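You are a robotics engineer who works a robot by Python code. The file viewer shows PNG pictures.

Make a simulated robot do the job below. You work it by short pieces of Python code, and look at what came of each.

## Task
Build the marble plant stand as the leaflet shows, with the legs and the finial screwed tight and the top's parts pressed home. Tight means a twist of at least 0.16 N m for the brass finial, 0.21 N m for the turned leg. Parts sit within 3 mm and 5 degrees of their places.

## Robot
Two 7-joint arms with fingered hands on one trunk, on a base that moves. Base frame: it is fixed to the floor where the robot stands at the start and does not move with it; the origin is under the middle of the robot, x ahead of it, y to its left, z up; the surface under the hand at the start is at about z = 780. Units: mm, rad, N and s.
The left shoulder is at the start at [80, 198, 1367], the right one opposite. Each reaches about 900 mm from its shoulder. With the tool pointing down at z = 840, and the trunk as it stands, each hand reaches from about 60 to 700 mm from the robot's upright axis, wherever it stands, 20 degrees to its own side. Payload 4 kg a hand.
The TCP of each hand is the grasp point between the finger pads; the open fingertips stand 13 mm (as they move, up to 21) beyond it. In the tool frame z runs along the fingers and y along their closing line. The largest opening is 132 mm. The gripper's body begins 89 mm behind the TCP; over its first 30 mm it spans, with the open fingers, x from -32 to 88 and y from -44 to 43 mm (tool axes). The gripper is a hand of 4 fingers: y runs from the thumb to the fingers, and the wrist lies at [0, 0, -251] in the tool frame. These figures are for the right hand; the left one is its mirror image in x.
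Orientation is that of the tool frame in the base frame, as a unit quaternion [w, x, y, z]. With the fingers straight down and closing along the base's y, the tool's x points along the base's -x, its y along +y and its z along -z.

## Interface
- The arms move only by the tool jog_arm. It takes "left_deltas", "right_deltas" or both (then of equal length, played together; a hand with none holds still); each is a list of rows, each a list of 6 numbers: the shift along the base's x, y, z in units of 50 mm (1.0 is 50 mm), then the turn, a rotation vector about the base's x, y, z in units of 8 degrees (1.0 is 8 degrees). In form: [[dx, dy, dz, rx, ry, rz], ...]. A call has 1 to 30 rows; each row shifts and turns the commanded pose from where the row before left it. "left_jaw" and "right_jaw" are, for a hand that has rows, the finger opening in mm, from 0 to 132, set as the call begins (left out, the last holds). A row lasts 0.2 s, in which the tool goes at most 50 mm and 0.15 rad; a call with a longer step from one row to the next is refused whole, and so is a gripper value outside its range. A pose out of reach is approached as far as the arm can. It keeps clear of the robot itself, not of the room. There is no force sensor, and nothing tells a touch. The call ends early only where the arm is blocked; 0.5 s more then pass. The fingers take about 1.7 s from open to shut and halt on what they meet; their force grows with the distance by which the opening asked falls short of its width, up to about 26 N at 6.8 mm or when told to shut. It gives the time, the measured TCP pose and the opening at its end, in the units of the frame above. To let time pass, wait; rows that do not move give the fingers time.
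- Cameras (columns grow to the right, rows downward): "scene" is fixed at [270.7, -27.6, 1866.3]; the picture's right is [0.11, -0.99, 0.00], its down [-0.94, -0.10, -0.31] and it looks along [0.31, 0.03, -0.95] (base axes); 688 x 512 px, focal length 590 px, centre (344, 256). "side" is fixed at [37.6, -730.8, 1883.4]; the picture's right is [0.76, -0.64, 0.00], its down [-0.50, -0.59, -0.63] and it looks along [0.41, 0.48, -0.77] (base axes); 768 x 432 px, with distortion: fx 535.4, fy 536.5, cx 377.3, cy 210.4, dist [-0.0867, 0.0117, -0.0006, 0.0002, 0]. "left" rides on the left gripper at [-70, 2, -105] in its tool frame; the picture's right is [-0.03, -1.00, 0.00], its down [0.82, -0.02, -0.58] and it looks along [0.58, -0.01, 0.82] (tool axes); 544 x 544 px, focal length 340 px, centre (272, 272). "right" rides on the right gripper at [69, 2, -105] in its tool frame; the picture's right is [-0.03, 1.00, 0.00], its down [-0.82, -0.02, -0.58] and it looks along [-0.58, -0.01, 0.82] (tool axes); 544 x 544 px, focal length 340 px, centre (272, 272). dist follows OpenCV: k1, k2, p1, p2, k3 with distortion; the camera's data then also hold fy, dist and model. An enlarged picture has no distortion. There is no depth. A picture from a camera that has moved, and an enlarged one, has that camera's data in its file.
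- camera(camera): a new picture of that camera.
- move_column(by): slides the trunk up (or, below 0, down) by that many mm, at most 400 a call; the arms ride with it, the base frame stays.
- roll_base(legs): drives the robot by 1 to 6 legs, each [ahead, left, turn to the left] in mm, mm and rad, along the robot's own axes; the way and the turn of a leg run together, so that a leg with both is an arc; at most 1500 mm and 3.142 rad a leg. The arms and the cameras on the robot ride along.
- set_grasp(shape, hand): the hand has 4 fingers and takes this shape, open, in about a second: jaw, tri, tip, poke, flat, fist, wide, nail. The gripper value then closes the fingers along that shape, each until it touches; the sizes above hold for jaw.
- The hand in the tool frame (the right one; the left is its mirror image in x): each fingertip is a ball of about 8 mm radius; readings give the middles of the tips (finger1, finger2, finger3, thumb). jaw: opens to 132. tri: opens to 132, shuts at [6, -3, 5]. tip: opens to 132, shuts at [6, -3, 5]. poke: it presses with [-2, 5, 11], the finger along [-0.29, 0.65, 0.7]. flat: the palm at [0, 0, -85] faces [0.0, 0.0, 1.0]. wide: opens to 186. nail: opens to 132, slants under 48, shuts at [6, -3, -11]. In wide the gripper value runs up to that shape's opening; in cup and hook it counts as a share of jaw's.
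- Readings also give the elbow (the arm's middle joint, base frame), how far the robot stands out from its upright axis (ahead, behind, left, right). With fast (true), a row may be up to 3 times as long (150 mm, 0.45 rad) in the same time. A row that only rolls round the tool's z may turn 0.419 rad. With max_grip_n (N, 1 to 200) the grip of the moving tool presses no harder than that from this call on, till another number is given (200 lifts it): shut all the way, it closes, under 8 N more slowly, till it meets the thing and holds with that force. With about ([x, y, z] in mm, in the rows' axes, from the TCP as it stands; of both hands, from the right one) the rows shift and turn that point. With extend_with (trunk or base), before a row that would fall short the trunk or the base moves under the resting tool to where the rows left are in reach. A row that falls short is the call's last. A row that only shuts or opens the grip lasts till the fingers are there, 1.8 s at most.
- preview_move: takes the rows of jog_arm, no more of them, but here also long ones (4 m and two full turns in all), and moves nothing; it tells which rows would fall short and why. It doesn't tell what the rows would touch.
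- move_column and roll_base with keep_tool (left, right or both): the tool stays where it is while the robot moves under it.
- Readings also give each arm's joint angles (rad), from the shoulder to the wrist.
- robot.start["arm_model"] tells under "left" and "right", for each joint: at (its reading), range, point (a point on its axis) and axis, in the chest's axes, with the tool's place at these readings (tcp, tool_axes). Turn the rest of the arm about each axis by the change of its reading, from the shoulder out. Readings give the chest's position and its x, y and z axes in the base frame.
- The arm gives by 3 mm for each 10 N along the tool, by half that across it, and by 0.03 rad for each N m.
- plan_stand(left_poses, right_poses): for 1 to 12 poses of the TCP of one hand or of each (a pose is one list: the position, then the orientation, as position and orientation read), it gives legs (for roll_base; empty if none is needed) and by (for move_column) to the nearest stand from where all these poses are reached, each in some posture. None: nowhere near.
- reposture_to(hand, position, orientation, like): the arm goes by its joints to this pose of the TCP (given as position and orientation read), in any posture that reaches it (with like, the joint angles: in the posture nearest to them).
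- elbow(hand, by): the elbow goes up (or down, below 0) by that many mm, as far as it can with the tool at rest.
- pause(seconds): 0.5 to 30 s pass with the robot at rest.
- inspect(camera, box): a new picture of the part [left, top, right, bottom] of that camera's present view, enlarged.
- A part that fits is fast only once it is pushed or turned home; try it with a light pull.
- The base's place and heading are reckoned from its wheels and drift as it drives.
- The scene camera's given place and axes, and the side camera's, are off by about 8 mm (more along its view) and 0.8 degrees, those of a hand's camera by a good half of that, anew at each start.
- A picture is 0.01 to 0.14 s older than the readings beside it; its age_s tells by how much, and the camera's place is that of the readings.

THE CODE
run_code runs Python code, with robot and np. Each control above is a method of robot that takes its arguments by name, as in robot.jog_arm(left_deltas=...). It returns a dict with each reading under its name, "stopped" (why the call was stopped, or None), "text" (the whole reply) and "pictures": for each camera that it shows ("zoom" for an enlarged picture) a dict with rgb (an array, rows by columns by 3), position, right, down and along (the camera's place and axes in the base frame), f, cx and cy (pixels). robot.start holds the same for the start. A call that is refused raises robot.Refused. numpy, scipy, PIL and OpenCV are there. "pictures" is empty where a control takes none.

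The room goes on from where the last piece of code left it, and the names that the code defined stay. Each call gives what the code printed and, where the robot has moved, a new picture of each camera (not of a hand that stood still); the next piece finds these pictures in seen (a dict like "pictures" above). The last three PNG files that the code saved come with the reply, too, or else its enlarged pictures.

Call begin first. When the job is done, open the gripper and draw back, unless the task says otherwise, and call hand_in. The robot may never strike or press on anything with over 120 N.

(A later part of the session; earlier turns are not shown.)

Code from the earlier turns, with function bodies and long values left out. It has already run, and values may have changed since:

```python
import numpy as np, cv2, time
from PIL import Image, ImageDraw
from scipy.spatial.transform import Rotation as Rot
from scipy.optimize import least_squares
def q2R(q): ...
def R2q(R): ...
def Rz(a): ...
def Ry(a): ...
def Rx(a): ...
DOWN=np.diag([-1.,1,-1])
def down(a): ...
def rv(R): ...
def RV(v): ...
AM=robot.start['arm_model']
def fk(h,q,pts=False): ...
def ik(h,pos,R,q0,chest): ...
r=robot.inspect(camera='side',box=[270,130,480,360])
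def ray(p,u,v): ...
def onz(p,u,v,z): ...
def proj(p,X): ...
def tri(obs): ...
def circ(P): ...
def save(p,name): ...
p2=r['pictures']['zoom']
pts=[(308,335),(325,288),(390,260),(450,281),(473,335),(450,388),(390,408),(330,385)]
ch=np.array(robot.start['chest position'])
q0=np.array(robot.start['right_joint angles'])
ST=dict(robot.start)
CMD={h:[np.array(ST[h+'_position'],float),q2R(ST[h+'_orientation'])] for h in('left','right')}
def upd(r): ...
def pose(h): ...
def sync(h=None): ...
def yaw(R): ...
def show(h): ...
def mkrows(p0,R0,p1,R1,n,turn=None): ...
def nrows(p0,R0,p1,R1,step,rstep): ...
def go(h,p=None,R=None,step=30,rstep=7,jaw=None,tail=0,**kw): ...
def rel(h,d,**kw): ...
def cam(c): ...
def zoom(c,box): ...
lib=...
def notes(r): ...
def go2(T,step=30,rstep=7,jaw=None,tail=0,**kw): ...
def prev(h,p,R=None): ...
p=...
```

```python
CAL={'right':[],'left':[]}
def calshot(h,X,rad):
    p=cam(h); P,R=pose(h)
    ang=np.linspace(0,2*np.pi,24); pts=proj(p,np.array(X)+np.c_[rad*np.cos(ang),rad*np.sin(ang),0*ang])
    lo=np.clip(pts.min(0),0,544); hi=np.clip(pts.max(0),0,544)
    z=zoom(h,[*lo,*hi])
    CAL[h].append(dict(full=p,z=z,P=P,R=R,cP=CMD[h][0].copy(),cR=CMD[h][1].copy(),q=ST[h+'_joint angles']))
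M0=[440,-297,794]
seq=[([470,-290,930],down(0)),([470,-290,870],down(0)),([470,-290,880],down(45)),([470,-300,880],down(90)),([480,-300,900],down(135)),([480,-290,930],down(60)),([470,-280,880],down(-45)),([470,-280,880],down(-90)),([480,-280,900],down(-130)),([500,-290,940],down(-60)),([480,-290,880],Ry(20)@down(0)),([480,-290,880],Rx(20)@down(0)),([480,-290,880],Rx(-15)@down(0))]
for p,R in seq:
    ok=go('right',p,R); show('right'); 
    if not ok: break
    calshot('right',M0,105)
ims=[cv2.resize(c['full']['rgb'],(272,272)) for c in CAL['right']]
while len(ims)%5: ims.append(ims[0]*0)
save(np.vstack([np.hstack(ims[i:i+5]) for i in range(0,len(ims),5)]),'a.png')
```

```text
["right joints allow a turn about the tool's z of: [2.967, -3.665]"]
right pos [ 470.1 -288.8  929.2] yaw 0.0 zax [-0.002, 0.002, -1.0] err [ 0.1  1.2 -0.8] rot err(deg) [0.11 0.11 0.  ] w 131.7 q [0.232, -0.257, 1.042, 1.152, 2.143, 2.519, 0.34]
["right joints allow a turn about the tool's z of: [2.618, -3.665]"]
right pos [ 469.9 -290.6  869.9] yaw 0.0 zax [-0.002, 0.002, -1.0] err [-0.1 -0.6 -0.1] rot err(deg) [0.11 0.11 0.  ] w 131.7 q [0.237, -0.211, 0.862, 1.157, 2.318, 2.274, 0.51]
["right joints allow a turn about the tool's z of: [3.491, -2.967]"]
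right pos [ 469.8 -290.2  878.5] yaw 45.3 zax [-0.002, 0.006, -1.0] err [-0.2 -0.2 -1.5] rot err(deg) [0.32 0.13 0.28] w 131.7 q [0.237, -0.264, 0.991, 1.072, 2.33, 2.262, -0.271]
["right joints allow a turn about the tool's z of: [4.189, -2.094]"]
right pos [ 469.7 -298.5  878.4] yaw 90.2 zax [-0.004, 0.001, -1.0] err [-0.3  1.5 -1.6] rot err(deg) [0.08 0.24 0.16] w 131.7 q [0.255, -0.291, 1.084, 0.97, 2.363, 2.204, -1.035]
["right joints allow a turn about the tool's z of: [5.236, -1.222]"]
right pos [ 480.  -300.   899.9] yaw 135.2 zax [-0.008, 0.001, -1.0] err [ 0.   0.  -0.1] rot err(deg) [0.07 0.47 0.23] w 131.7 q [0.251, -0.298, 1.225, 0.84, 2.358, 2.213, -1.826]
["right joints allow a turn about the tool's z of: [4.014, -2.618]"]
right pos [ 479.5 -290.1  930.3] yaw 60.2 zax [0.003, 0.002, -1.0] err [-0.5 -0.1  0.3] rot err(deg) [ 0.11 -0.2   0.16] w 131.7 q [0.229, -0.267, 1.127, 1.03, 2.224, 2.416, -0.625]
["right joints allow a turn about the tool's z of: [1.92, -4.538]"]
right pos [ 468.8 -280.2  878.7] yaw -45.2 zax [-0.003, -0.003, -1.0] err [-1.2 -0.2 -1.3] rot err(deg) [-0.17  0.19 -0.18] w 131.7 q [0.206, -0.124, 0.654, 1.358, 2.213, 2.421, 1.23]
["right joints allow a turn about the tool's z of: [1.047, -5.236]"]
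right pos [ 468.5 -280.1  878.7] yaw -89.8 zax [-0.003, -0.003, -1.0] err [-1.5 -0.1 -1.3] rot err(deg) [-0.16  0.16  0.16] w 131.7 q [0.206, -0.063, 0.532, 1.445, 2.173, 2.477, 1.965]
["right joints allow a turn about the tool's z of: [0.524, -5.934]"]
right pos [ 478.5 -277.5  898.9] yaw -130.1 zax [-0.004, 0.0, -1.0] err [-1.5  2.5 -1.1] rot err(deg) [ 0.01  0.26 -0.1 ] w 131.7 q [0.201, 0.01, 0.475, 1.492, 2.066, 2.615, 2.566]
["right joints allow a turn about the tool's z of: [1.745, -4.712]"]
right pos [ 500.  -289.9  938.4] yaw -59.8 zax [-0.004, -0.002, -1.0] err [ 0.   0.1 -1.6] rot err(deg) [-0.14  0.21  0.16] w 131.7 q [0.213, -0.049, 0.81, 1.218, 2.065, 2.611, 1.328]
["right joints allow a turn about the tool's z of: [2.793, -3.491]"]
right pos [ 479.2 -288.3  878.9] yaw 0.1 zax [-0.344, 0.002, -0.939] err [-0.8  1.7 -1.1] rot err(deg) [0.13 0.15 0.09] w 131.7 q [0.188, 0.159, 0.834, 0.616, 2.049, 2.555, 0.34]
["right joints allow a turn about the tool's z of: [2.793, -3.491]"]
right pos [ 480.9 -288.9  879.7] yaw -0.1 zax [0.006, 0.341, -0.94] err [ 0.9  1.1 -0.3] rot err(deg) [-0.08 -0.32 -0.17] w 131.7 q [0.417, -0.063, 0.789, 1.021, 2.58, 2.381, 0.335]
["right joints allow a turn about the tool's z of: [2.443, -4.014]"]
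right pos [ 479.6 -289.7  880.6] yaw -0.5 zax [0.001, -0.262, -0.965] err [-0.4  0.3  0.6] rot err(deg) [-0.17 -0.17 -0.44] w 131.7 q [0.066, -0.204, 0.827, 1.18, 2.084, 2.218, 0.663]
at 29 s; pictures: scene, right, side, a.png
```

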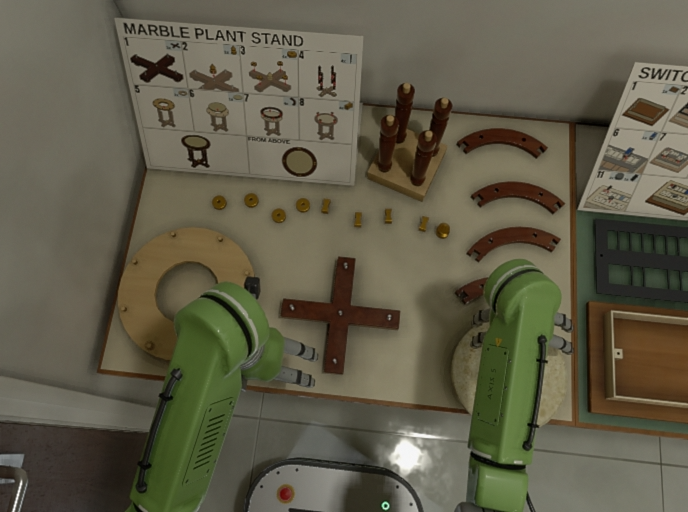

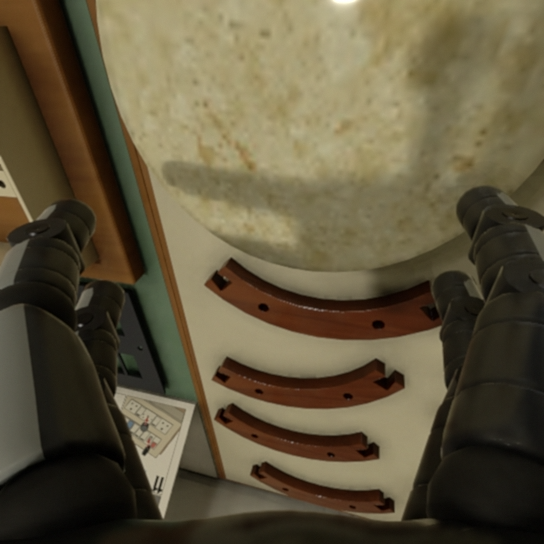

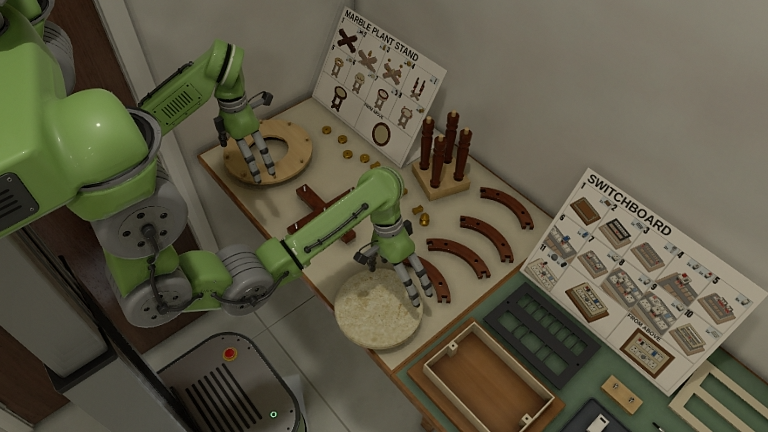

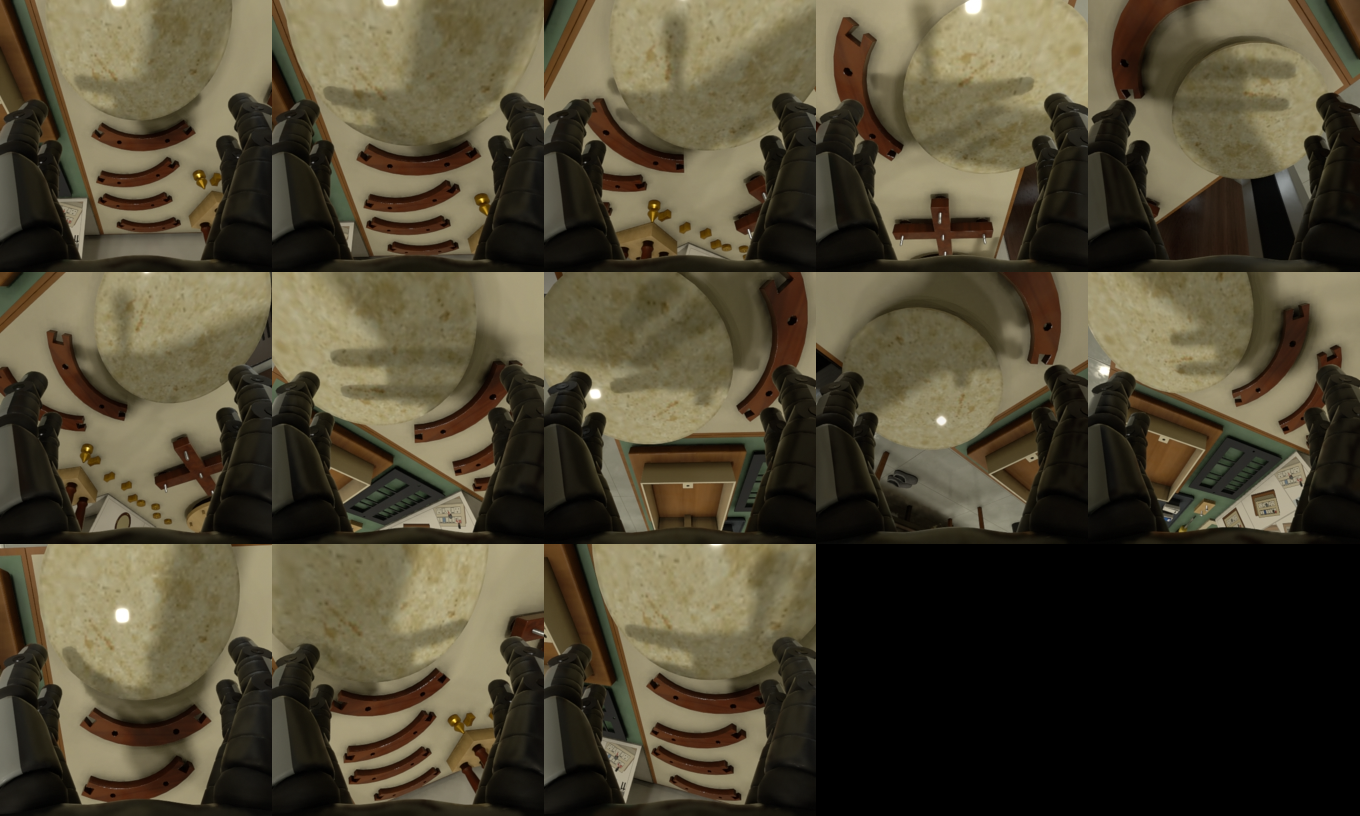

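```python
lib=r'''
def rect(p,c,half,z,res=0.4,interp=cv2.INTER_LINEAR):
    # top view: up = +x, right = -y
    hx,hy=(half,half) if np.isscalar(half) else half
    nx=int(2*hx/res); ny=int(2*hy/res)
    xs=c[0]+hx-(np.arange(nx)+.5)*res; ys=c[1]+hy-(np.arange(ny)+.5)*res
    X,Y=np.meshgrid(xs,ys,indexing='ij')
    W=np.c_[X.ravel(),Y.ravel(),np.full(X.size,z)]
    uv=proj(p,W)-PIX0
    uv[((W-p['position'])@p['along'])<1]=-10
    uv=uv.astype(np.float32).reshape(nx,ny,2)
    return cv2.remap(p['rgb'],uv[...,0],uv[...,1],interp),X,Y
PIX0=0.5
def camM(p): 
    M=np.c_[p['right'],p['down'],p['along']]; U,S_,V=np.linalg.svd(M); return U@V
def setcam(p,pos,M):
    q=dict(p); q['position']=np.array(pos); q['right'],q['down'],q['along']=M.T.copy(); return q
'''
open('lib5.py','w').write(lib); exec(lib)
def hp(im):
    g=im[...,2].astype(np.float32)+1; m=(im.sum(2)>150).astype(np.float32)
    b=cv2.GaussianBlur(g*m,(0,0),6)/(cv2.GaussianBlur(m,(0,0),6)+1e-3)
    return np.clip(cv2.GaussianBlur(g,(0,0),1.)/(b+1e-3)-1,-.3,.3)*m, cv2.erode(m,np.ones((15,15)))
def match_marble(L,ref,M0):
    Rs=[rect(c['z'],M0,115,M0[2]) for c in L]; H=[hp(r[0]) for r in Rs]; X,Y=Rs[0][1:]
    obs=[]; k=0; T=24; Sx=40
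    for i in range(70,X.shape[0]-70,30):
      for j in range(70,X.shape[1]-70,30):
        if np.hypot(X[i,j]-M0[0],Y[i,j]-M0[1])>82: continue
        if ref[1][i-T:i+T+1,j-T:j+T+1].min()<1: continue
        t=ref[0][i-T:i+T+1,j-T:j+T+1]; o=[]
        for n,(h,m) in enumerate(H):
            c=cv2.matchTemplate(h[i-T-Sx:i+T+Sx+1,j-T-Sx:j+T+Sx+1],t,cv2.TM_CCOEFF_NORMED)
            a,b=np.unravel_index(c.argmax(),c.shape)
            if c[a,b]<0.6 or min(a,b)==0 or max(a,b)==2*Sx: continue
            ii,jj=i+a-Sx,j+b-Sx
            if m[ii-T:ii+T+1,jj-T:jj+T+1].min()<1: continue
            da=0.5*(c[a-1,b]-c[a+1,b])/(c[a-1,b]-2*c[a,b]+c[a+1,b]); db=0.5*(c[a,b-1]-c[a,b+1])/(c[a,b-1]-2*c[a,b]+c[a,b+1])
            W=np.array([X[ii,jj]-da*.4,Y[ii,jj]-db*.4,M0[2]])
            o.append((n,k,proj(L[n]['z'],W)[0]))
        if len(o)>=3: obs+=o; k+=1
    return obs,k,Rs,H
L=CAL['right']
ref=hp(rect(L[4]['z'],M0,115,M0[2])[0])
obs,npt,Rs,H=match_marble(L,ref,M0)
print(npt,np.bincount([o[0] for o in obs]))
ims=[cv2.resize(r[0],(280,280)) for r in Rs]
while len(ims)%5: ims.append(ims[0]*0)
save(np.vstack([np.hstack(ims[i:i+5]) for i in range(0,len(ims),5)]),'a.png')
for c in L:
    print(c['R'].T@(c['full']['position']-c['P']),np.degrees(rv((c['R'].T@camM(c['full']))@(L[0]['R'].T@camM(L[0]['full'])).T)), c['z']['position']-c['full']['position'], c['z']['f'],c['z']['cx'],c['z']['cy'],c['z']['rgb'].shape)
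```

```text
123 [  0   0   1 120 123 107   0   0   1   0 117]
[  69.01    1.61 -104.06] [0. 0. 0.] [0. 0. 0.] 545.1 296.9 436.5 (544, 544, 3)
[  69.11   -0.49 -104.96] [ 0.01 -0.17 -0.1 ] [0. 0. 0.] 412.5 285.4 330.3 (544, 544, 3)
[  68.27    2.26 -104.35] [ 0.04 -0.06 -0.06] [0. 0. 0.] 433.8 231.1 347.3 (544, 544, 3)
[  69.95    1.34 -105.19] [-0.07 -0.17 -0.05] [0. 0. 0.] 480.0 192.2 384.3 (544, 544, 3)
[  69.38    0.02 -105.86] [-0.03 -0.02 -0.24] [0. 0. 0.] 575.7 198.3 446.6 (544, 544, 3)
[  68.76    2.11 -104.24] [-0.13  0.   -0.02] [0. 0. 0.] 548.3 192.1 439.1 (544, 544, 3)
[  69.97    2.35 -105.09] [-0.05 -0.11  0.04] [0. 0. 0.] 470.2 361.3 376.5 (544, 544, 3)
[  69.6     3.   -104.81] [ 0.06 -0.04 -0.05] [0. 0. 0.] 507.7 349.7 406.5 (544, 544, 3)
[  69.4     2.91 -105.1 ] [-0.01  0.04 -0.07] [0. 0. 0.] 588.5 315.3 417.5 (544, 544, 3)
[  71.49    3.03 -105.83] [-0.15 -0.21 -0.22] [0. 0. 0.] 575.7 423.7 461.0 (544, 544, 3)
[  68.57    0.83 -105.01] [-0.11  0.07 -0.13] [0. 0. 0.] 507.7 292.9 406.5 (544, 544, 3)
[  69.95    2.61 -104.67] [-0.09 -0.14 -0.23] [0. 0. 0.] 487.6 390.4 390.4 (544, 544, 3)
[  68.82    1.64 -103.86] [-0.11 -0.16 -0.27] [0. 0. 0.] 425.8 203.1 340.9 (544, 544, 3)
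at 29 s; pictures: a.png
```

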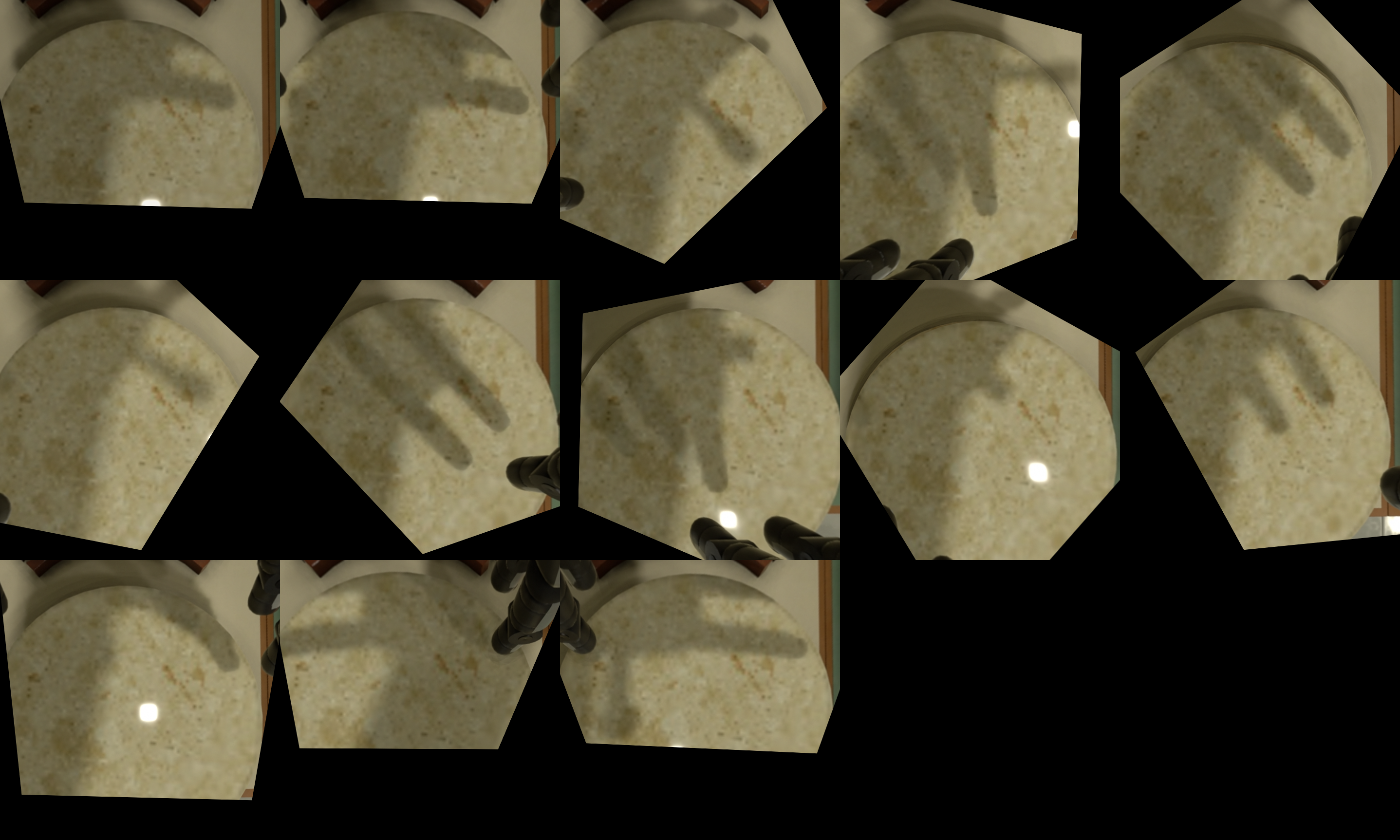

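```python
def sift_tracks(L,M0,ref):
    sift=cv2.SIFT_create(contrastThreshold=0.01); F=[]
    for c in L:
        im,X,Y=rect(c['z'],M0,125,M0[2]); h,m=hp(im); g=np.clip(128+h*600,0,255).astype(np.uint8)
        kp,de=sift.detectAndCompute(g,(m*255).astype(np.uint8))
        xy=np.array([[X[0,0]-k.pt[1]*.4,Y[0,0]-k.pt[0]*.4] for k in kp]); F.append((xy,de))
    Hs=[]
    for n,(xy,de) in enumerate(F):
        ms=cv2.BFMatcher().knnMatch(de,F[ref][1],k=2); g=[a for a,b in ms if a.distance<.75*b.distance]
        A=xy[[a.queryIdx for a in g]]; B=F[ref][0][[a.trainIdx for a in g]]
        k=np.linalg.norm(A-B,axis=1)<40; A,B,g=A[k],B[k],[a for a,kk in zip(g,k) if kk]
        Hm,inl=cv2.findHomography(A,B,cv2.RANSAC,0.5); inl=inl.ravel()>0
        Hs.append([(n,a.trainIdx,proj(L[n]['z'],np.r_[A[i],M0[2]])[0]) for i,a in enumerate(g) if inl[i]])
    print([len(h) for h in Hs])
    cnt=np.bincount([o[1] for h in Hs for o in h]); ids=[i for i in np.argsort(-cnt)[:250] if cnt[i]>=3]; mp={i:k for k,i in enumerate(ids)}
    return [(n,mp[i],uv) for h in Hs for n,i,uv in h if i in mp],F[ref][0][ids]
obs,P0=sift_tracks(L,M0,10)
print(len(obs),len(P0),np.bincount([o[0] for o in obs]))
def corr(p,x):
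    M=camM(p); return setcam(p,p['position']+M@x[:3],M@RV(x[3:6]))
def solve(L,obs,free=False,sp=0.6,sr=0.0015):
    on=np.array([o[0] for o in obs]); ok=np.array([o[1] for o in obs]); uv=np.array([o[2] for o in obs]); cnt=np.bincount(ok)
    def f(x,full=False):
        W=np.zeros((len(obs),2))
        for n,c in enumerate(L):
            p=corr(c['z'],x[:6])
            if free: p=setcam(p,p['position']+x[7+6*n:10+6*n],RV(x[10+6*n:13+6*n])@camM(p))
            k=on==n; d=np.c_[(uv[k,0]-p['cx'])/p['f'],(uv[k,1]-p['cy'])/p['f'],np.ones(k.sum())]@camM(p).T
            W[k]=(p['position']+d*((x[6]-p['position'][2])/d[:,2])[:,None])[:,:2]
        mean=np.c_[np.bincount(ok,W[:,0])/cnt,np.bincount(ok,W[:,1])/cnt]
        r=(W-mean[ok]).ravel()
        if full: return r,mean
        if free: r=np.r_[r/0.25,(x[7:].reshape(-1,6)/[sp,sp,sp,sr,sr,sr]).ravel()]
        return np.r_[r,x[:3]/4*(1 if free else .5),x[3:6]/0.008*(1 if free else .5)]
    x0=np.r_[np.zeros(6),794,np.zeros(6*len(L) if free else 0)]
    s=least_squares(f,x0,x_scale='jac'); r,mean=f(s.x,True)
    sd=np.sqrt(np.diag(np.linalg.inv(s.jac.T@s.jac)))
    print('t',s.x[:3],'r(deg)',np.degrees(s.x[3:6]),'z',s.x[6],'rms',r.std(),'sd',sd[:3],np.degrees(sd[3:6]),sd[6])
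    return s.x
x=solve(L,obs); x2=solve(L,obs,True)
for n,c in enumerate(L):
    d=x2[7+6*n:13+6*n]; print(n,d[:3],np.degrees(d[3:]),' cam-reading',c['full']['position']-(c['P']+c['R']@[69.3,1.7,-104.9]),' cam-cmd',c['full']['position']-(c['cP']+c['cR']@[69.3,1.7,-104.9]))
```

```text
[640, 586, 613, 601, 602, 681, 463, 558, 758, 621, 2355, 493, 450]
2695 250 [229 211 212 207 205 213 152 179 225 213 250 207 192]
t [-1.37 -1.73 -5.79] r(deg) [-0.68  0.16 -0.47] z 824.2775125770324 rms 0.4801567400562967 sd [0.21 0.15 0.28] [0.04 0.07 0.07] 0.15413073488801815
t [-1.46 -1.01 -1.97] r(deg) [-0.38  0.03  0.22] z 825.3020293193575 rms 0.07988008731792312 sd [0.33 0.65 1.29] [0.04 0.12 0.17] 1.2029696593425887
0 [ 0.24 -0.3  -0.39] [-0.05 -0.07  0.12]  cam-reading [ 0.29 -0.09 -0.84]  cam-cmd [ 0.6  0.9 -1.5]
1 [0.38 1.04 0.05] [0.04 0.01 0.02]  cam-reading [ 0.19 -2.19  0.06]  cam-cmd [ 0.3 -3.   0.1]
2 [ 0.2  -1.06  1.57] [ 0.02 -0.02 -0.1 ]  cam-reading [ 0.33  1.13 -0.55]  cam-cmd [ 0.6  0.1 -2.2]
3 [ 0.74  0.43 -0.31] [-0.05  0.    0.01]  cam-reading [ 0.36 -0.65  0.29]  cam-cmd [ 0.7  0.7 -1.4]
4 [-0.9  -0.72 -1.07] [ 0.01  0.04 -0.19]  cam-reading [1.25 1.14 0.95]  cam-cmd [2.3 1.2 0.4]
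5 [ 0.16  0.36 -1.37] [ 0.01 -0.04 -0.03]  cam-reading [-0.08  0.68 -0.66]  cam-cmd [-0.78  0.27 -0.6 ]
6 [0.87 0.15 0.71] [-0.02 -0.04  0.06]  cam-reading [-0.01  0.94  0.19]  cam-cmd [-0.7  1.2 -1.1]
7 [-0.07  0.71  1.11] [0.01 0.02 0.13]  cam-reading [ 1.3  0.3 -0.1]  cam-cmd [-0.1  0.5 -1.6]
8 [0.12 0.01 0.18] [-0.04 -0.01  0.08]  cam-reading [ 1.  -0.7  0.2]  cam-cmd [ 0.05  1.71 -1.1 ]
9 [-0.79 -0.91 -1.23] [0.01 0.04 0.01]  cam-reading [0.05 2.57 0.93]  cam-cmd [ 0.28  2.83 -0.7 ]
10 [-0.36  0.08  0.48] [-0.01 -0.   -0.16]  cam-reading [ 0.73 -0.87 -0.15]  cam-cmd [ 0.24  0.5  -1.18]
11 [-0.   -0.21 -0.23] [-0.05  0.08  0.05]  cam-reading [-0.65  0.94  0.09]  cam-cmd [-0.4   2.38 -0.56]
12 [-0.59  0.42  0.49] [0.03 0.03 0.02]  cam-reading [ 0.48 -0.33 -0.99]  cam-cmd [ 0.    0.81 -0.69]
at 29 s; pictures: none, as the robot has not moved
```

```python
exec(open('lib4.py').read().replace("'allow a turn',",""))
M0=[430,-285,825]
seq=[([470,-280,900],Ry(35)@down(0)),([440,-280,900],Ry(-20)@down(0)),([450,-280,890],Rx(-35)@down(0)),([450,-270,890],Rx(-30)@down(-90)),([460,-290,890],Rx(30)@down(-90)),([460,-290,890],Rx(30)@down(90)),([460,-290,890],Ry(-25)@down(90)),([460,-290,890],Ry(-30)@down(160)),([450,-280,880],down(150)),([450,-280,880],down(10))]
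for p,R in seq:
    t=prev('right',p,R)
    if 'every row' not in t: print(p,t); continue
    ok=go('right',p,R,tail=1); show('right'); 
    if not ok: break
    calshot('right',M0,100)
L=CAL['right']; print(len(L))
obs,P0=sift_tracks(L,M0,10)
x2=solve(L,obs,True)
```

```text
right pos [ 469.1 -279.9  899.1] yaw 0.0 zax [-0.571, 0.004, -0.821] err [-0.9  0.1 -0.9] rot err(deg) [ 0.22 -0.2  -0.07] w 131.7 q [0.155, 0.45, 0.717, 0.25, 1.892, 2.71, 0.244]
right pos [ 437.8 -279.3  899.2] yaw 0.0 zax [0.344, -0.004, -0.939] err [-2.2  0.7 -0.8] rot err(deg) [-0.23 -0.15 -0.04] w 131.7 q [0.29, -0.6, 0.838, 1.623, 2.658, 1.838, 0.712]
right pos [ 449.8 -278.6  889.2] yaw -0.2 zax [-0.001, -0.572, -0.82] err [-0.2  1.4 -0.8] rot err(deg) [ 0.09 -0.07 -0.22] w 131.7 q [-0.173, -0.325, 0.888, 1.127, 1.745, 2.208, 0.866]
right pos [ 449.1 -268.1  889.4] yaw -90.2 zax [-0.001, -0.5, -0.866] err [-0.9  1.9 -0.6] rot err(deg) [ 0.   -0.04 -0.16] w 131.7 q [-0.148, -0.199, 0.604, 1.398, 1.735, 2.337, 2.288]
right pos [ 459.3 -289.2  888.6] yaw -89.9 zax [-0.003, 0.497, -0.868] err [-0.7  0.8 -1.4] rot err(deg) [-0.18  0.14  0.12] w 131.7 q [0.518, 0.031, 0.552, 1.164, 2.562, 2.608, 1.696]
right pos [ 458.5 -289.1  889. ] yaw 90.1 zax [0.002, 0.503, -0.864] err [-1.5  0.9 -1. ] rot err(deg) [ 0.18 -0.18  0.04] w 131.7 q [0.522, -0.089, 0.864, 0.876, 2.69, 2.428, -1.358]
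right pos [ 458.9 -287.4  888.1] yaw 90.2 zax [0.422, -0.002, -0.906] err [-1.1  2.6 -1.9] rot err(deg) [-0.21  0.01  0.2 ] w 131.7 q [0.319, -0.572, 0.789, 1.58, 2.779, 1.653, -0.819]
right pos [ 459.3 -288.2  889. ] yaw 160.5 zax [0.498, 0.0, -0.867] err [-0.7  1.8 -1. ] rot err(deg) [-0.2   0.12  0.4 ] w 131.7 q [0.346, -0.623, 0.773, 1.648, 2.861, 1.553, -2.033]
right pos [ 449.6 -277.6  878.1] yaw 150.1 zax [-0.002, -0.001, -1.0] err [-0.4  2.4 -1.9] rot err(deg) [-0.08  0.14  0.09] w 131.7 q [0.213, -0.339, 0.963, 1.171, 2.327, 2.255, -2.075]
right pos [ 449.1 -277.7  878.6] yaw 9.9 zax [0.0, 0.0, -1.0] err [-0.9  2.3 -1.4] rot err(deg) [ 0.    0.   -0.13] w 131.7 q [0.213, -0.173, 0.613, 1.452, 2.211, 2.426, 0.253]
23
[619, 538, 552, 521, 519, 629, 397, 512, 653, 563, 1931, 417, 380, 708, 462, 453, 497, 580, 457, 295, 415, 398, 587]
t [-1.3  -2.36 -0.02] r(deg) [-0.39 -0.07  0.42] z 823.4100094635456 rms 0.08621138421262785 sd [0.18 0.27 0.86] [0.03 0.05 0.06] 0.5055680672539439
at 56 s; pictures: scene, right, side, 106_zoom.png, 110_zoom.png, 114_zoom.png
```

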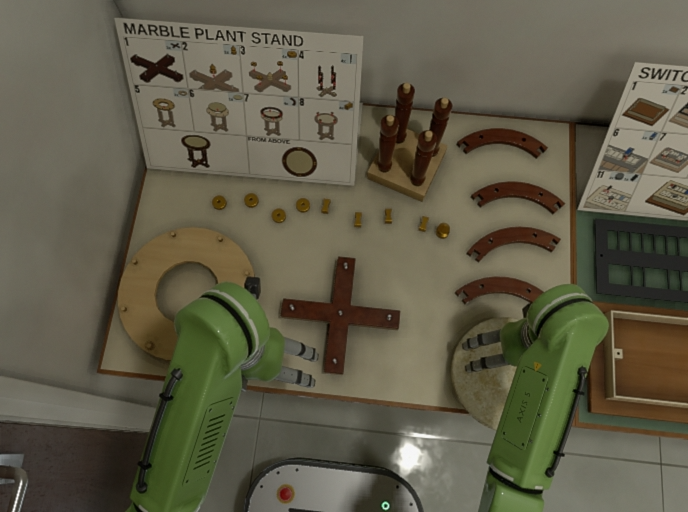

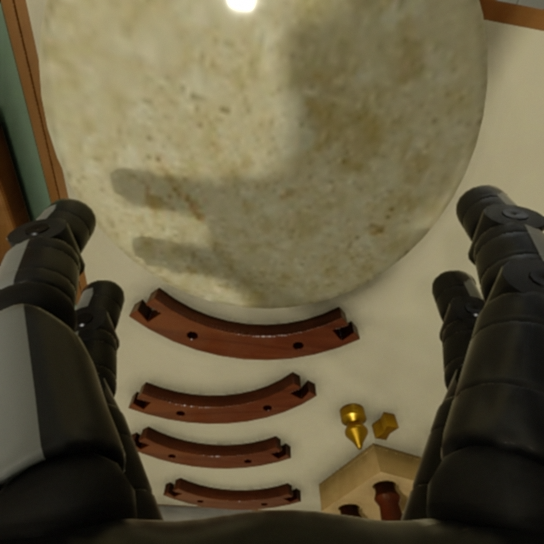

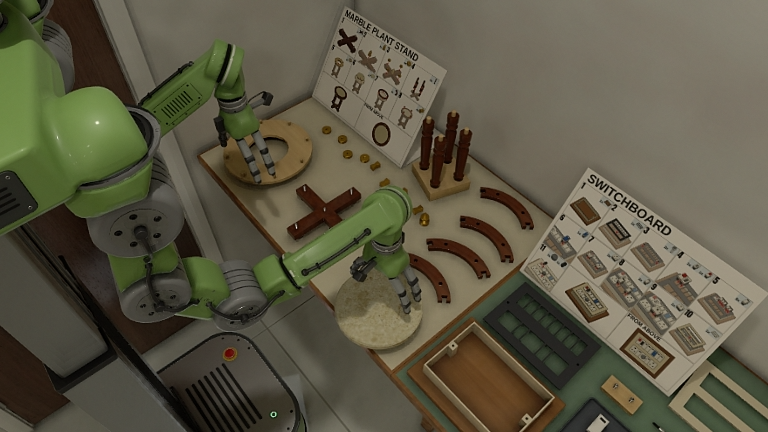

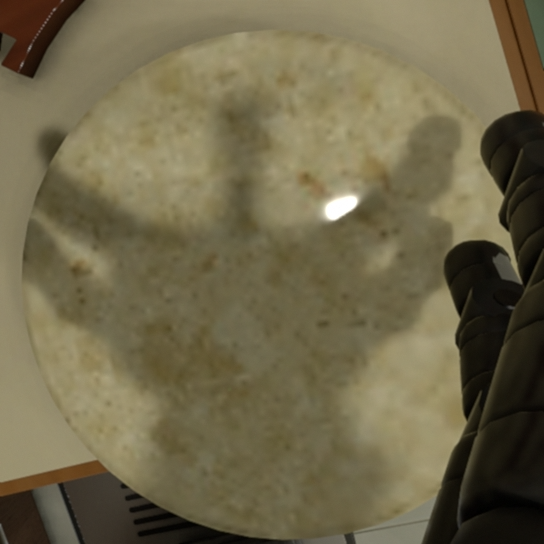

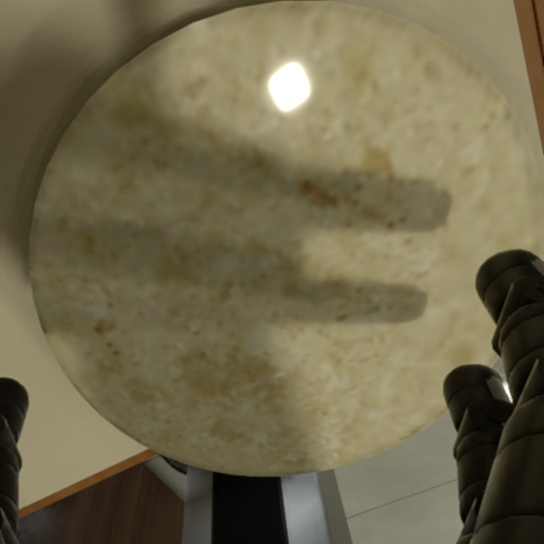

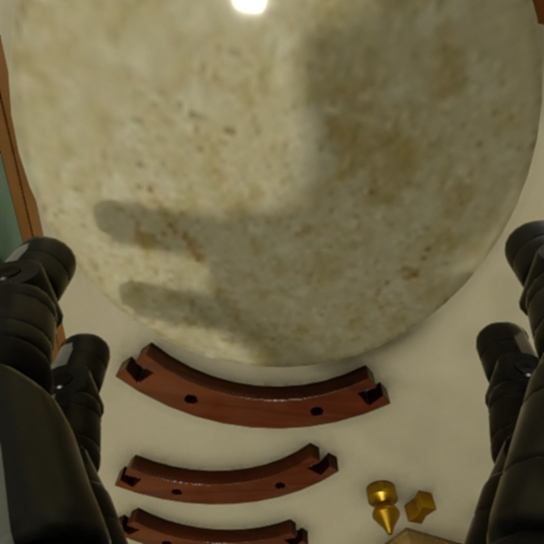

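```python
def refined(c,n,x,key='z'):
    p=corr(c[key],x[:6]); return setcam(p,p['position']+x[7+6*n:10+6*n],RV(x[10+6*n:13+6*n])@camM(p))
# nominal mount
tn=np.mean([c['R'].T@(c['full']['position']-c['P']) for c in L],0); Mn=Rot.from_matrix([c['R'].T@camM(c['full']) for c in L]).mean().as_matrix()
print(tn,Mn)
E=[]
for n,c in enumerate(L):
    d=x2[7+6*n:13+6*n]; pos=c['full']['position']+d[:3]; M=RV(d[3:])@camM(c['full']); Rt=M@Mn.T; Pt=pos-Rt@tn
    Rc=camM(c['full'])@Mn.T; Pc=c['full']['position']-Rc@tn
    Pf,Rf=fk('right',c['q']); Pf=Pf+ch
    E.append(np.r_[Pt-Pc,Pt-c['P'],Pt-c['cP'],Pt-Pf,np.degrees(np.r_[rv(Rt@Rc.T),rv(Rt@c['R'].T),rv(Rt@c['cR'].T),rv(Rt@Rf.T)])])
E=np.array(E); print('cam, reading, cmd, fk'); print(E.mean(0).reshape(8,3)); print(E.std(0).reshape(8,3))
ims=[]
for n in (20,21,13,8):
    p=refined(L[n],n,x2); im,X,Y=rect(p,[425,-285],110,x2[6],0.4); ims.append(im)
save(np.vstack([np.hstack(ims[:2]),np.hstack(ims[2:])]),'a.png')
```

```text
[  69.27    1.76 -104.99] [[-0.02 -0.82 -0.58]
 [ 1.   -0.02 -0.01]
 [-0.   -0.58  0.82]]
cam, reading, cmd, fk
[[ 0.03  0.01  0.  ]
 [ 0.16  0.14 -0.01]
 [-0.49  1.1  -0.95]
 [ 1.27  0.61  1.09]
 [ 0.    0.01  0.  ]
 [-0.01  0.   -0.  ]
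 [-0.01  0.05  0.02]
 [ 0.    0.15 -0.01]]
[[0.81 0.68 0.83]
 [0.58 0.66 0.75]
 [0.47 0.9  0.61]
 [0.49 0.43 6.72]
 [0.03 0.04 0.09]
 [0.07 0.09 0.11]
 [0.14 0.19 0.16]
 [0.05 0.07 0.08]]
at 56 s; pictures: a.png
```

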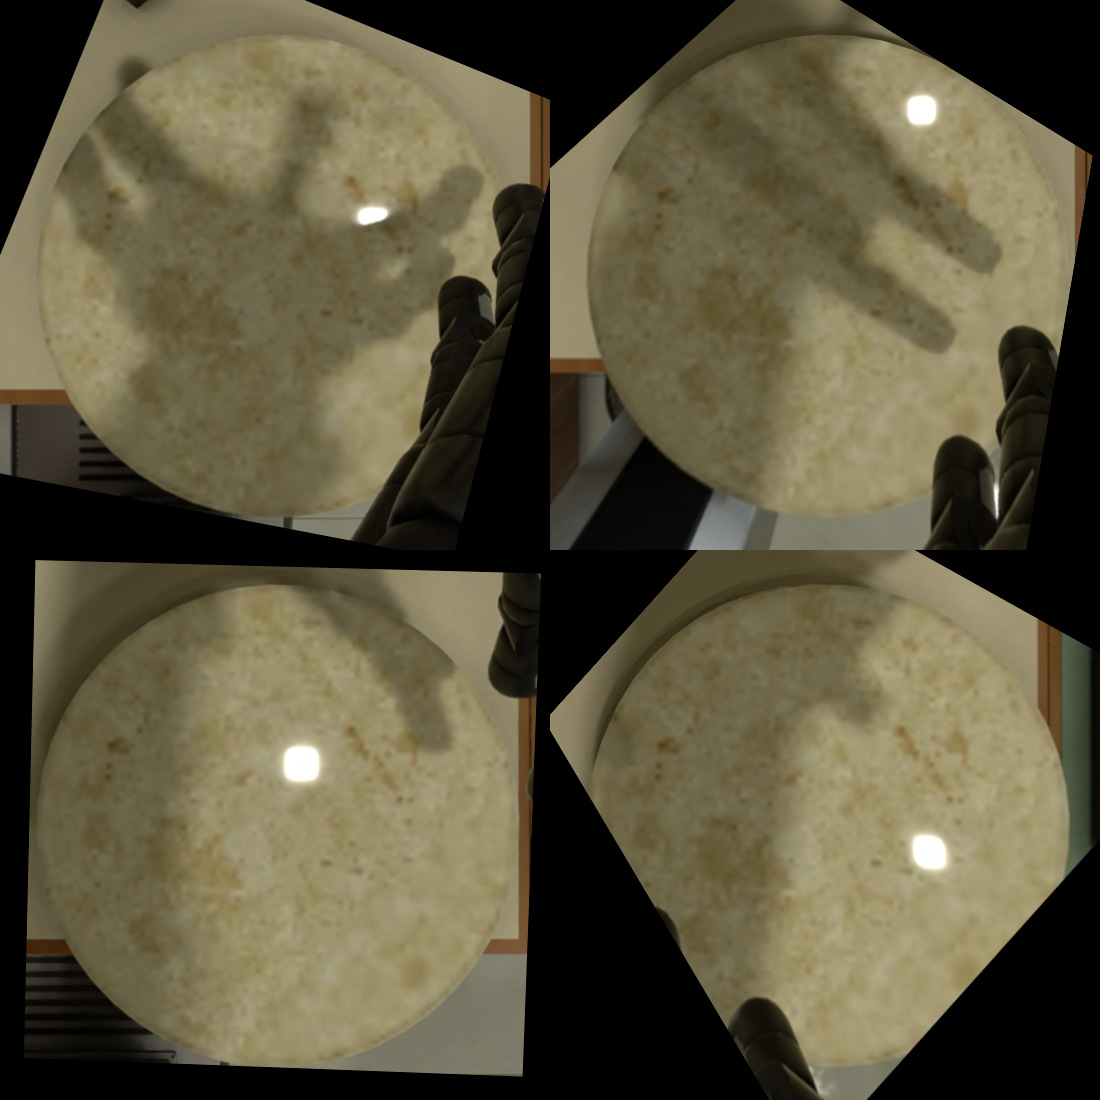

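```python
lib=r'''
LOG={'left':[],'right':[]}
def upd(r):
    for k,v in r.items():
        if k not in('pictures',): ST[k]=v
    if r.get('stopped'): print('STOPPED:',r['stopped'])
    for h in LOG:
        if h+'_position' in r:
            e=(np.array(ST[h+'_joint angles']),np.array(ST['chest position']),np.array(ST['chest axes']).T,*pose(h))
            if not LOG[h] or np.abs(LOG[h][-1][0]-e[0]).max()>0.004: LOG[h].append(e)
    return r
KP={'left':np.zeros(48),'right':np.zeros(48)}
def fkv(h,Q,x):
    m=AM[h]; N=len(Q); R=np.tile(np.eye(3),(N,1,1)); t=np.zeros((N,3))
    for i in range(7):
        a=np.array(m['axis'][i])+x[6*i:6*i+3]*1e-3; a=a/np.linalg.norm(a); p=np.array(m['point'][i])+x[6*i+3:6*i+6]
        Ri=Rot.from_rotvec(np.outer(Q[:,i]-m['at'][i],a)).as_matrix(); ti=p-Ri@p
        t=np.einsum('nij,nj->ni',R,ti)+t; R=R@Ri
    U,_,V=np.linalg.svd(np.array(m['tool_axes']).T)
    return R@(np.array(m['tcp'])+x[42:45])+t,R@(RV(x[45:48]*1e-3)@U@V)
def fitkin(h):
    D=LOG[h][-600:]; Q=np.array([d[0] for d in D]); C=np.array([d[1] for d in D]); A=np.array([d[2] for d in D]); P=np.array([d[3] for d in D]); R=np.array([d[4] for d in D])
    def f(x):
        p,r=fkv(h,Q,x); p=np.einsum('nij,nj->ni',A,p)+C; r=A@r
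        return np.r_[(p-P).ravel()/0.8,Rot.from_matrix(r@R.transpose(0,2,1)).as_rotvec().ravel()/0.0018,x/1.0]
    s=least_squares(f,KP[h],loss='soft_l1',f_scale=2); KP[h]=s.x; n=len(D)*3
    print(h,len(D),'pos res',(s.fun[:n]*.8).reshape(-1,3).std(0),'rot res deg',np.degrees(s.fun[n:2*n]*.0018).reshape(-1,3).std(0))
def fkpose(h):
    p,r=fkv(h,np.array([ST[h+'_joint angles']]),KP[h]); A=np.array(ST['chest axes']).T; U,_,V=np.linalg.svd(A); A=U@V
    return A@p[0]+np.array(ST['chest position']),A@r[0]
def est(h,p=None):
    Ps,Rs=map(list,zip(pose(h),fkpose(h))); w=[1.,1.2]; wr=[1.,1.5]
    if p is not None:
        Rc=camM(p)@NOM[h][1].T; Ps.append(p['position']-Rc@NOM[h][0]); Rs.append(Rc); w.append(.8); wr.append(2.5)
    return np.average(Ps,0,w),Rot.from_matrix(Rs).mean(wr).as_matrix()
def fix(p):
    h=p['cam']
    if h not in NOM:
        return corr(p,FIX[h]) if h in FIX else p
    P,R=est(h,p); t,M=NOM[h]; x=HE[h]
    q=setcam(p,P+R@(t+M@x[:3]),R@M@RV(x[3:6])); q['P']=P; q['R']=R; q['raw']=(p['position'],camM(p)); q['tips']=np.array(ST[h+'_fingertips']); return q
FIX={}
def corr(p,x):
    M=camM(p); return setcam(p,p['position']+M@x[:3],M@RV(x[3:6]))
def cam(c):
    p=robot.camera(camera=c)['pictures'][c]; p['cam']=c; return fix(p)
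def zoom(c,box):
    p=robot.inspect(camera=c,box=[int(round(b)) for b in box])['pictures']['zoom']; p['cam']=c; return fix(p)
def zat(c,X,half,full=None):
    # zoom around world point X; half in mm
    full=full or cam(c); u,v=proj(full,X)[0]; d=(np.array(X)-full['position'])@full['along']; s=max(half*full['f']/d,20)
    H,W=full['rgb'].shape[:2]; sy=s*H/W if c in('scene','side') else s
    s=min(s,W/2); sy=min(sy,H/2); u=np.clip(u,s,W-s); v=np.clip(v,sy,H-sy)
    return zoom(c,[u-s,v-sy,u+s,v+sy])
def grid(ims,n=3,size=None):
    ims=[(i['rgb'] if isinstance(i,dict) else i) for i in ims]
    if size: ims=[cv2.resize(i,(int(size*i.shape[1]/i.shape[0]),size),interpolation=cv2.INTER_AREA) for i in ims]
    H=max(i.shape[0] for i in ims); W=max(i.shape[1] for i in ims); n=min(n,len(ims))
    G=np.zeros((H*((len(ims)+n-1)//n),W*n,3),np.uint8)
    for k,i in enumerate(ims): G[k//n*H:k//n*H+i.shape[0],k%n*W:k%n*W+i.shape[1]]=i
    return G
def bright(im,g=0.6): return (255*((im['rgb'] if isinstance(im,dict) else im)/255.)**g).astype(np.uint8)
def draw(p,curves,col=(0,255,0),im=None):
    im=np.ascontiguousarray(p['rgb'] if im is None else im).copy()
    for c in curves:
        uv=proj(p,c)-PIX0
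        if len(uv)==1: cv2.drawMarker(im,tuple(int(round(a)) for a in uv[0]),col,cv2.MARKER_CROSS,9,1)
        else: cv2.polylines(im,[(uv*16).astype(np.int32)],False,col,1,cv2.LINE_AA,4)
    return im
def ring(c,r,R=np.eye(3),n=60):
    a=np.linspace(0,2*np.pi,n); return np.array(c)+np.c_[r*np.cos(a),r*np.sin(a),0*a]@R.T
'''
open('lib6.py','w').write(lib); exec(lib)
NOM={'right':(tn,Mn)}; HE={'right':x2[:6].copy(),'left':np.zeros(6)}
pl=robot.start['pictures']['left']; Pl=np.array(robot.start['left_position']); Rl=q2R(robot.start['left_orientation'])
NOM['left']=(np.array([-69.6,1.8,-105]),Rl.T@camM(pl))
for c in L:
    Pf,_=fk('right',c['q'])
    if abs((Pf+ch)[2]-c['P'][2])<3: LOG['right'].append((np.array(c['q']),ch,np.array(robot.start['chest axes']).T,c['P'],c['R']))
fitkin('right')
go('right',[470,-250,950],down(0)); 
go('left',[420,200,1000],down(90)); go('left',[450,250,990],down(179.9)); show('left')
go('right',[500,-20,920],down(0)); show('right'); print(est('right'),ST['chest position'])
V=[zat('right',[507,3,815],130)]; save(V[-1],'a.png')
```

```text
right 6 pos res [0.26 0.4  1.43] rot res deg [0.06 0.07 0.14]
left pos [449.5 247.9 987.7] yaw 179.9 zax [-0.002, 0.002, -1.0] err [-0.5 -2.1 -2.3] rot err(deg) [ 0.11  0.11 -0.01] w 132.2 q [0.136, -0.323, 1.051, 1.337, 1.831, 2.876, 0.12]
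right pos [501.  -16.1 917.2] yaw 0.3 zax [-0.0, 0.002, -1.0] err [ 1.   3.9 -2.8] rot err(deg) [0.11 0.   0.34] w 131.7 q [-0.405, 0.206, 0.363, 1.337, 2.199, 2.449, 1.026]
(array([501.05, -16.07, 917.4 ]), array([[-1., -0., -0.],
       [-0.,  1.,  0.],
       [ 0.,  0., -1.]])) [3.0, 0.4, 1388.1]
at 67 s; pictures: scene, right, left, side, a.png
```

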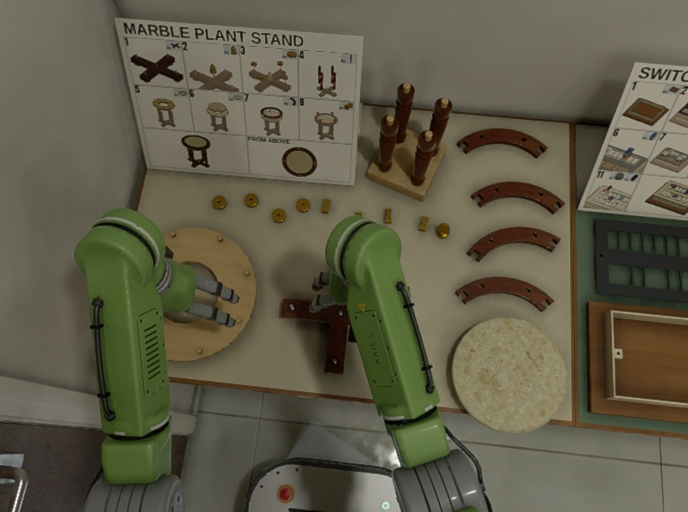

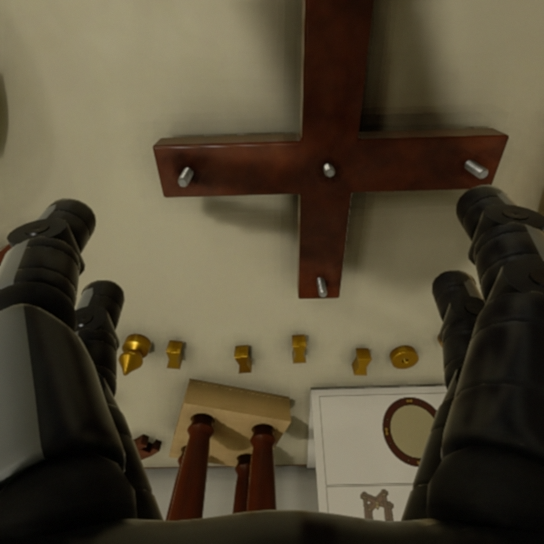

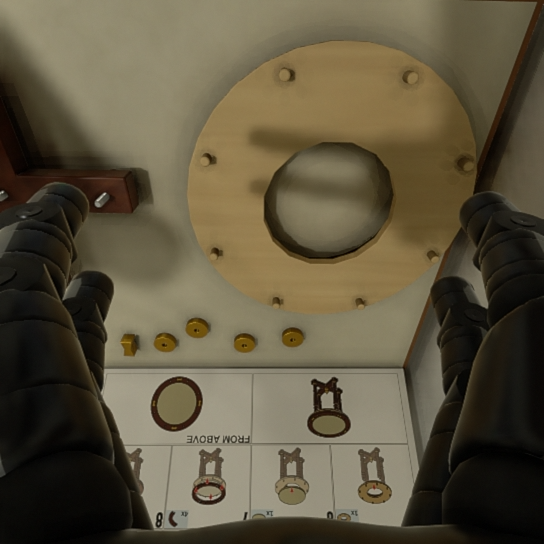

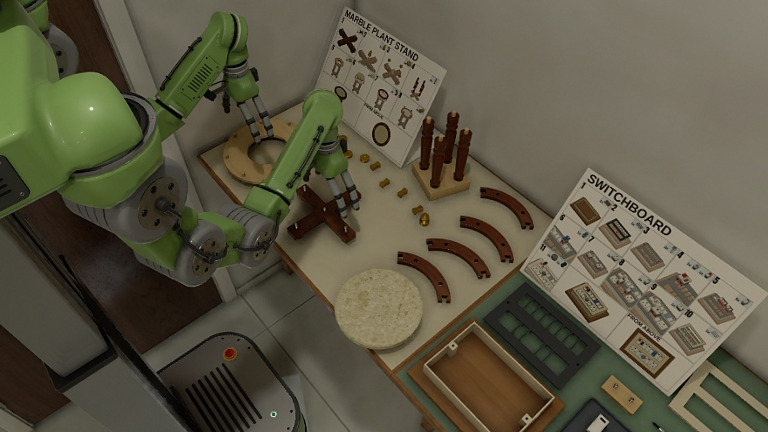

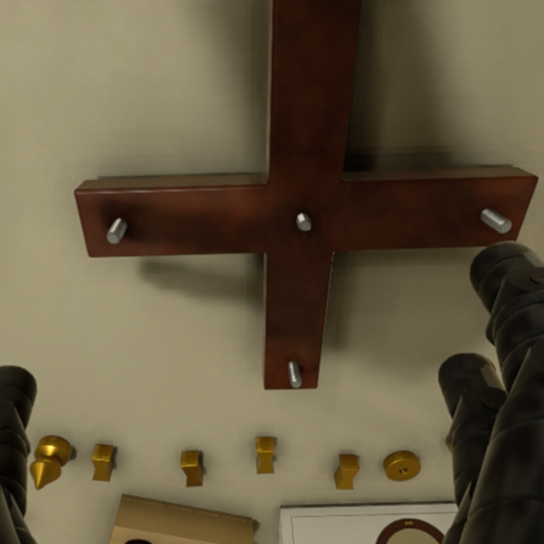

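```python
sync()
go('right',[440,0,900],down(0),tail=1); show('right'); V.append(zat('right',[507,3,815],120))
go('right',[490,40,900],down(-80),tail=1); show('right'); V.append(zat('right',[507,3,815],120))
A=zat('right',[425,-240,805],110)
go('right',[490,-50,900],down(80),tail=1); show('right'); V.append(zat('right',[507,3,815],120))
B=zat('right',[510,230,800],130)
save(grid(V[1:],3),'a.png'); save(grid([bright(A),bright(B)]),'b.png')
```

```text
right pos [438.9  -2.4 901.1] yaw -0.2 zax [0.002, -0.006, -1.0] err [-1.1 -2.4  1.1] rot err(deg) [-0.34 -0.11 -0.23] w 131.7 q [-0.503, 0.035, 0.387, 1.494, 2.168, 2.477, 1.108]
right pos [490.2  37.2 901.2] yaw -80.4 zax [-0.007, -0.002, -1.0] err [ 0.2 -2.8  1.2] rot err(deg) [-0.12  0.4  -0.43] w 131.7 q [-0.522, 0.349, 0.14, 1.374, 2.248, 2.377, 2.602]
right pos [488.7 -53.4 901.1] yaw 80.2 zax [-0.001, 0.002, -1.0] err [-1.3 -3.4  1.1] rot err(deg) [0.09 0.07 0.18] w 131.7 q [-0.339, 0.04, 0.536, 1.288, 2.257, 2.367, -0.375]
at 76 s; pictures: scene, right, side, a.png, b.png
```

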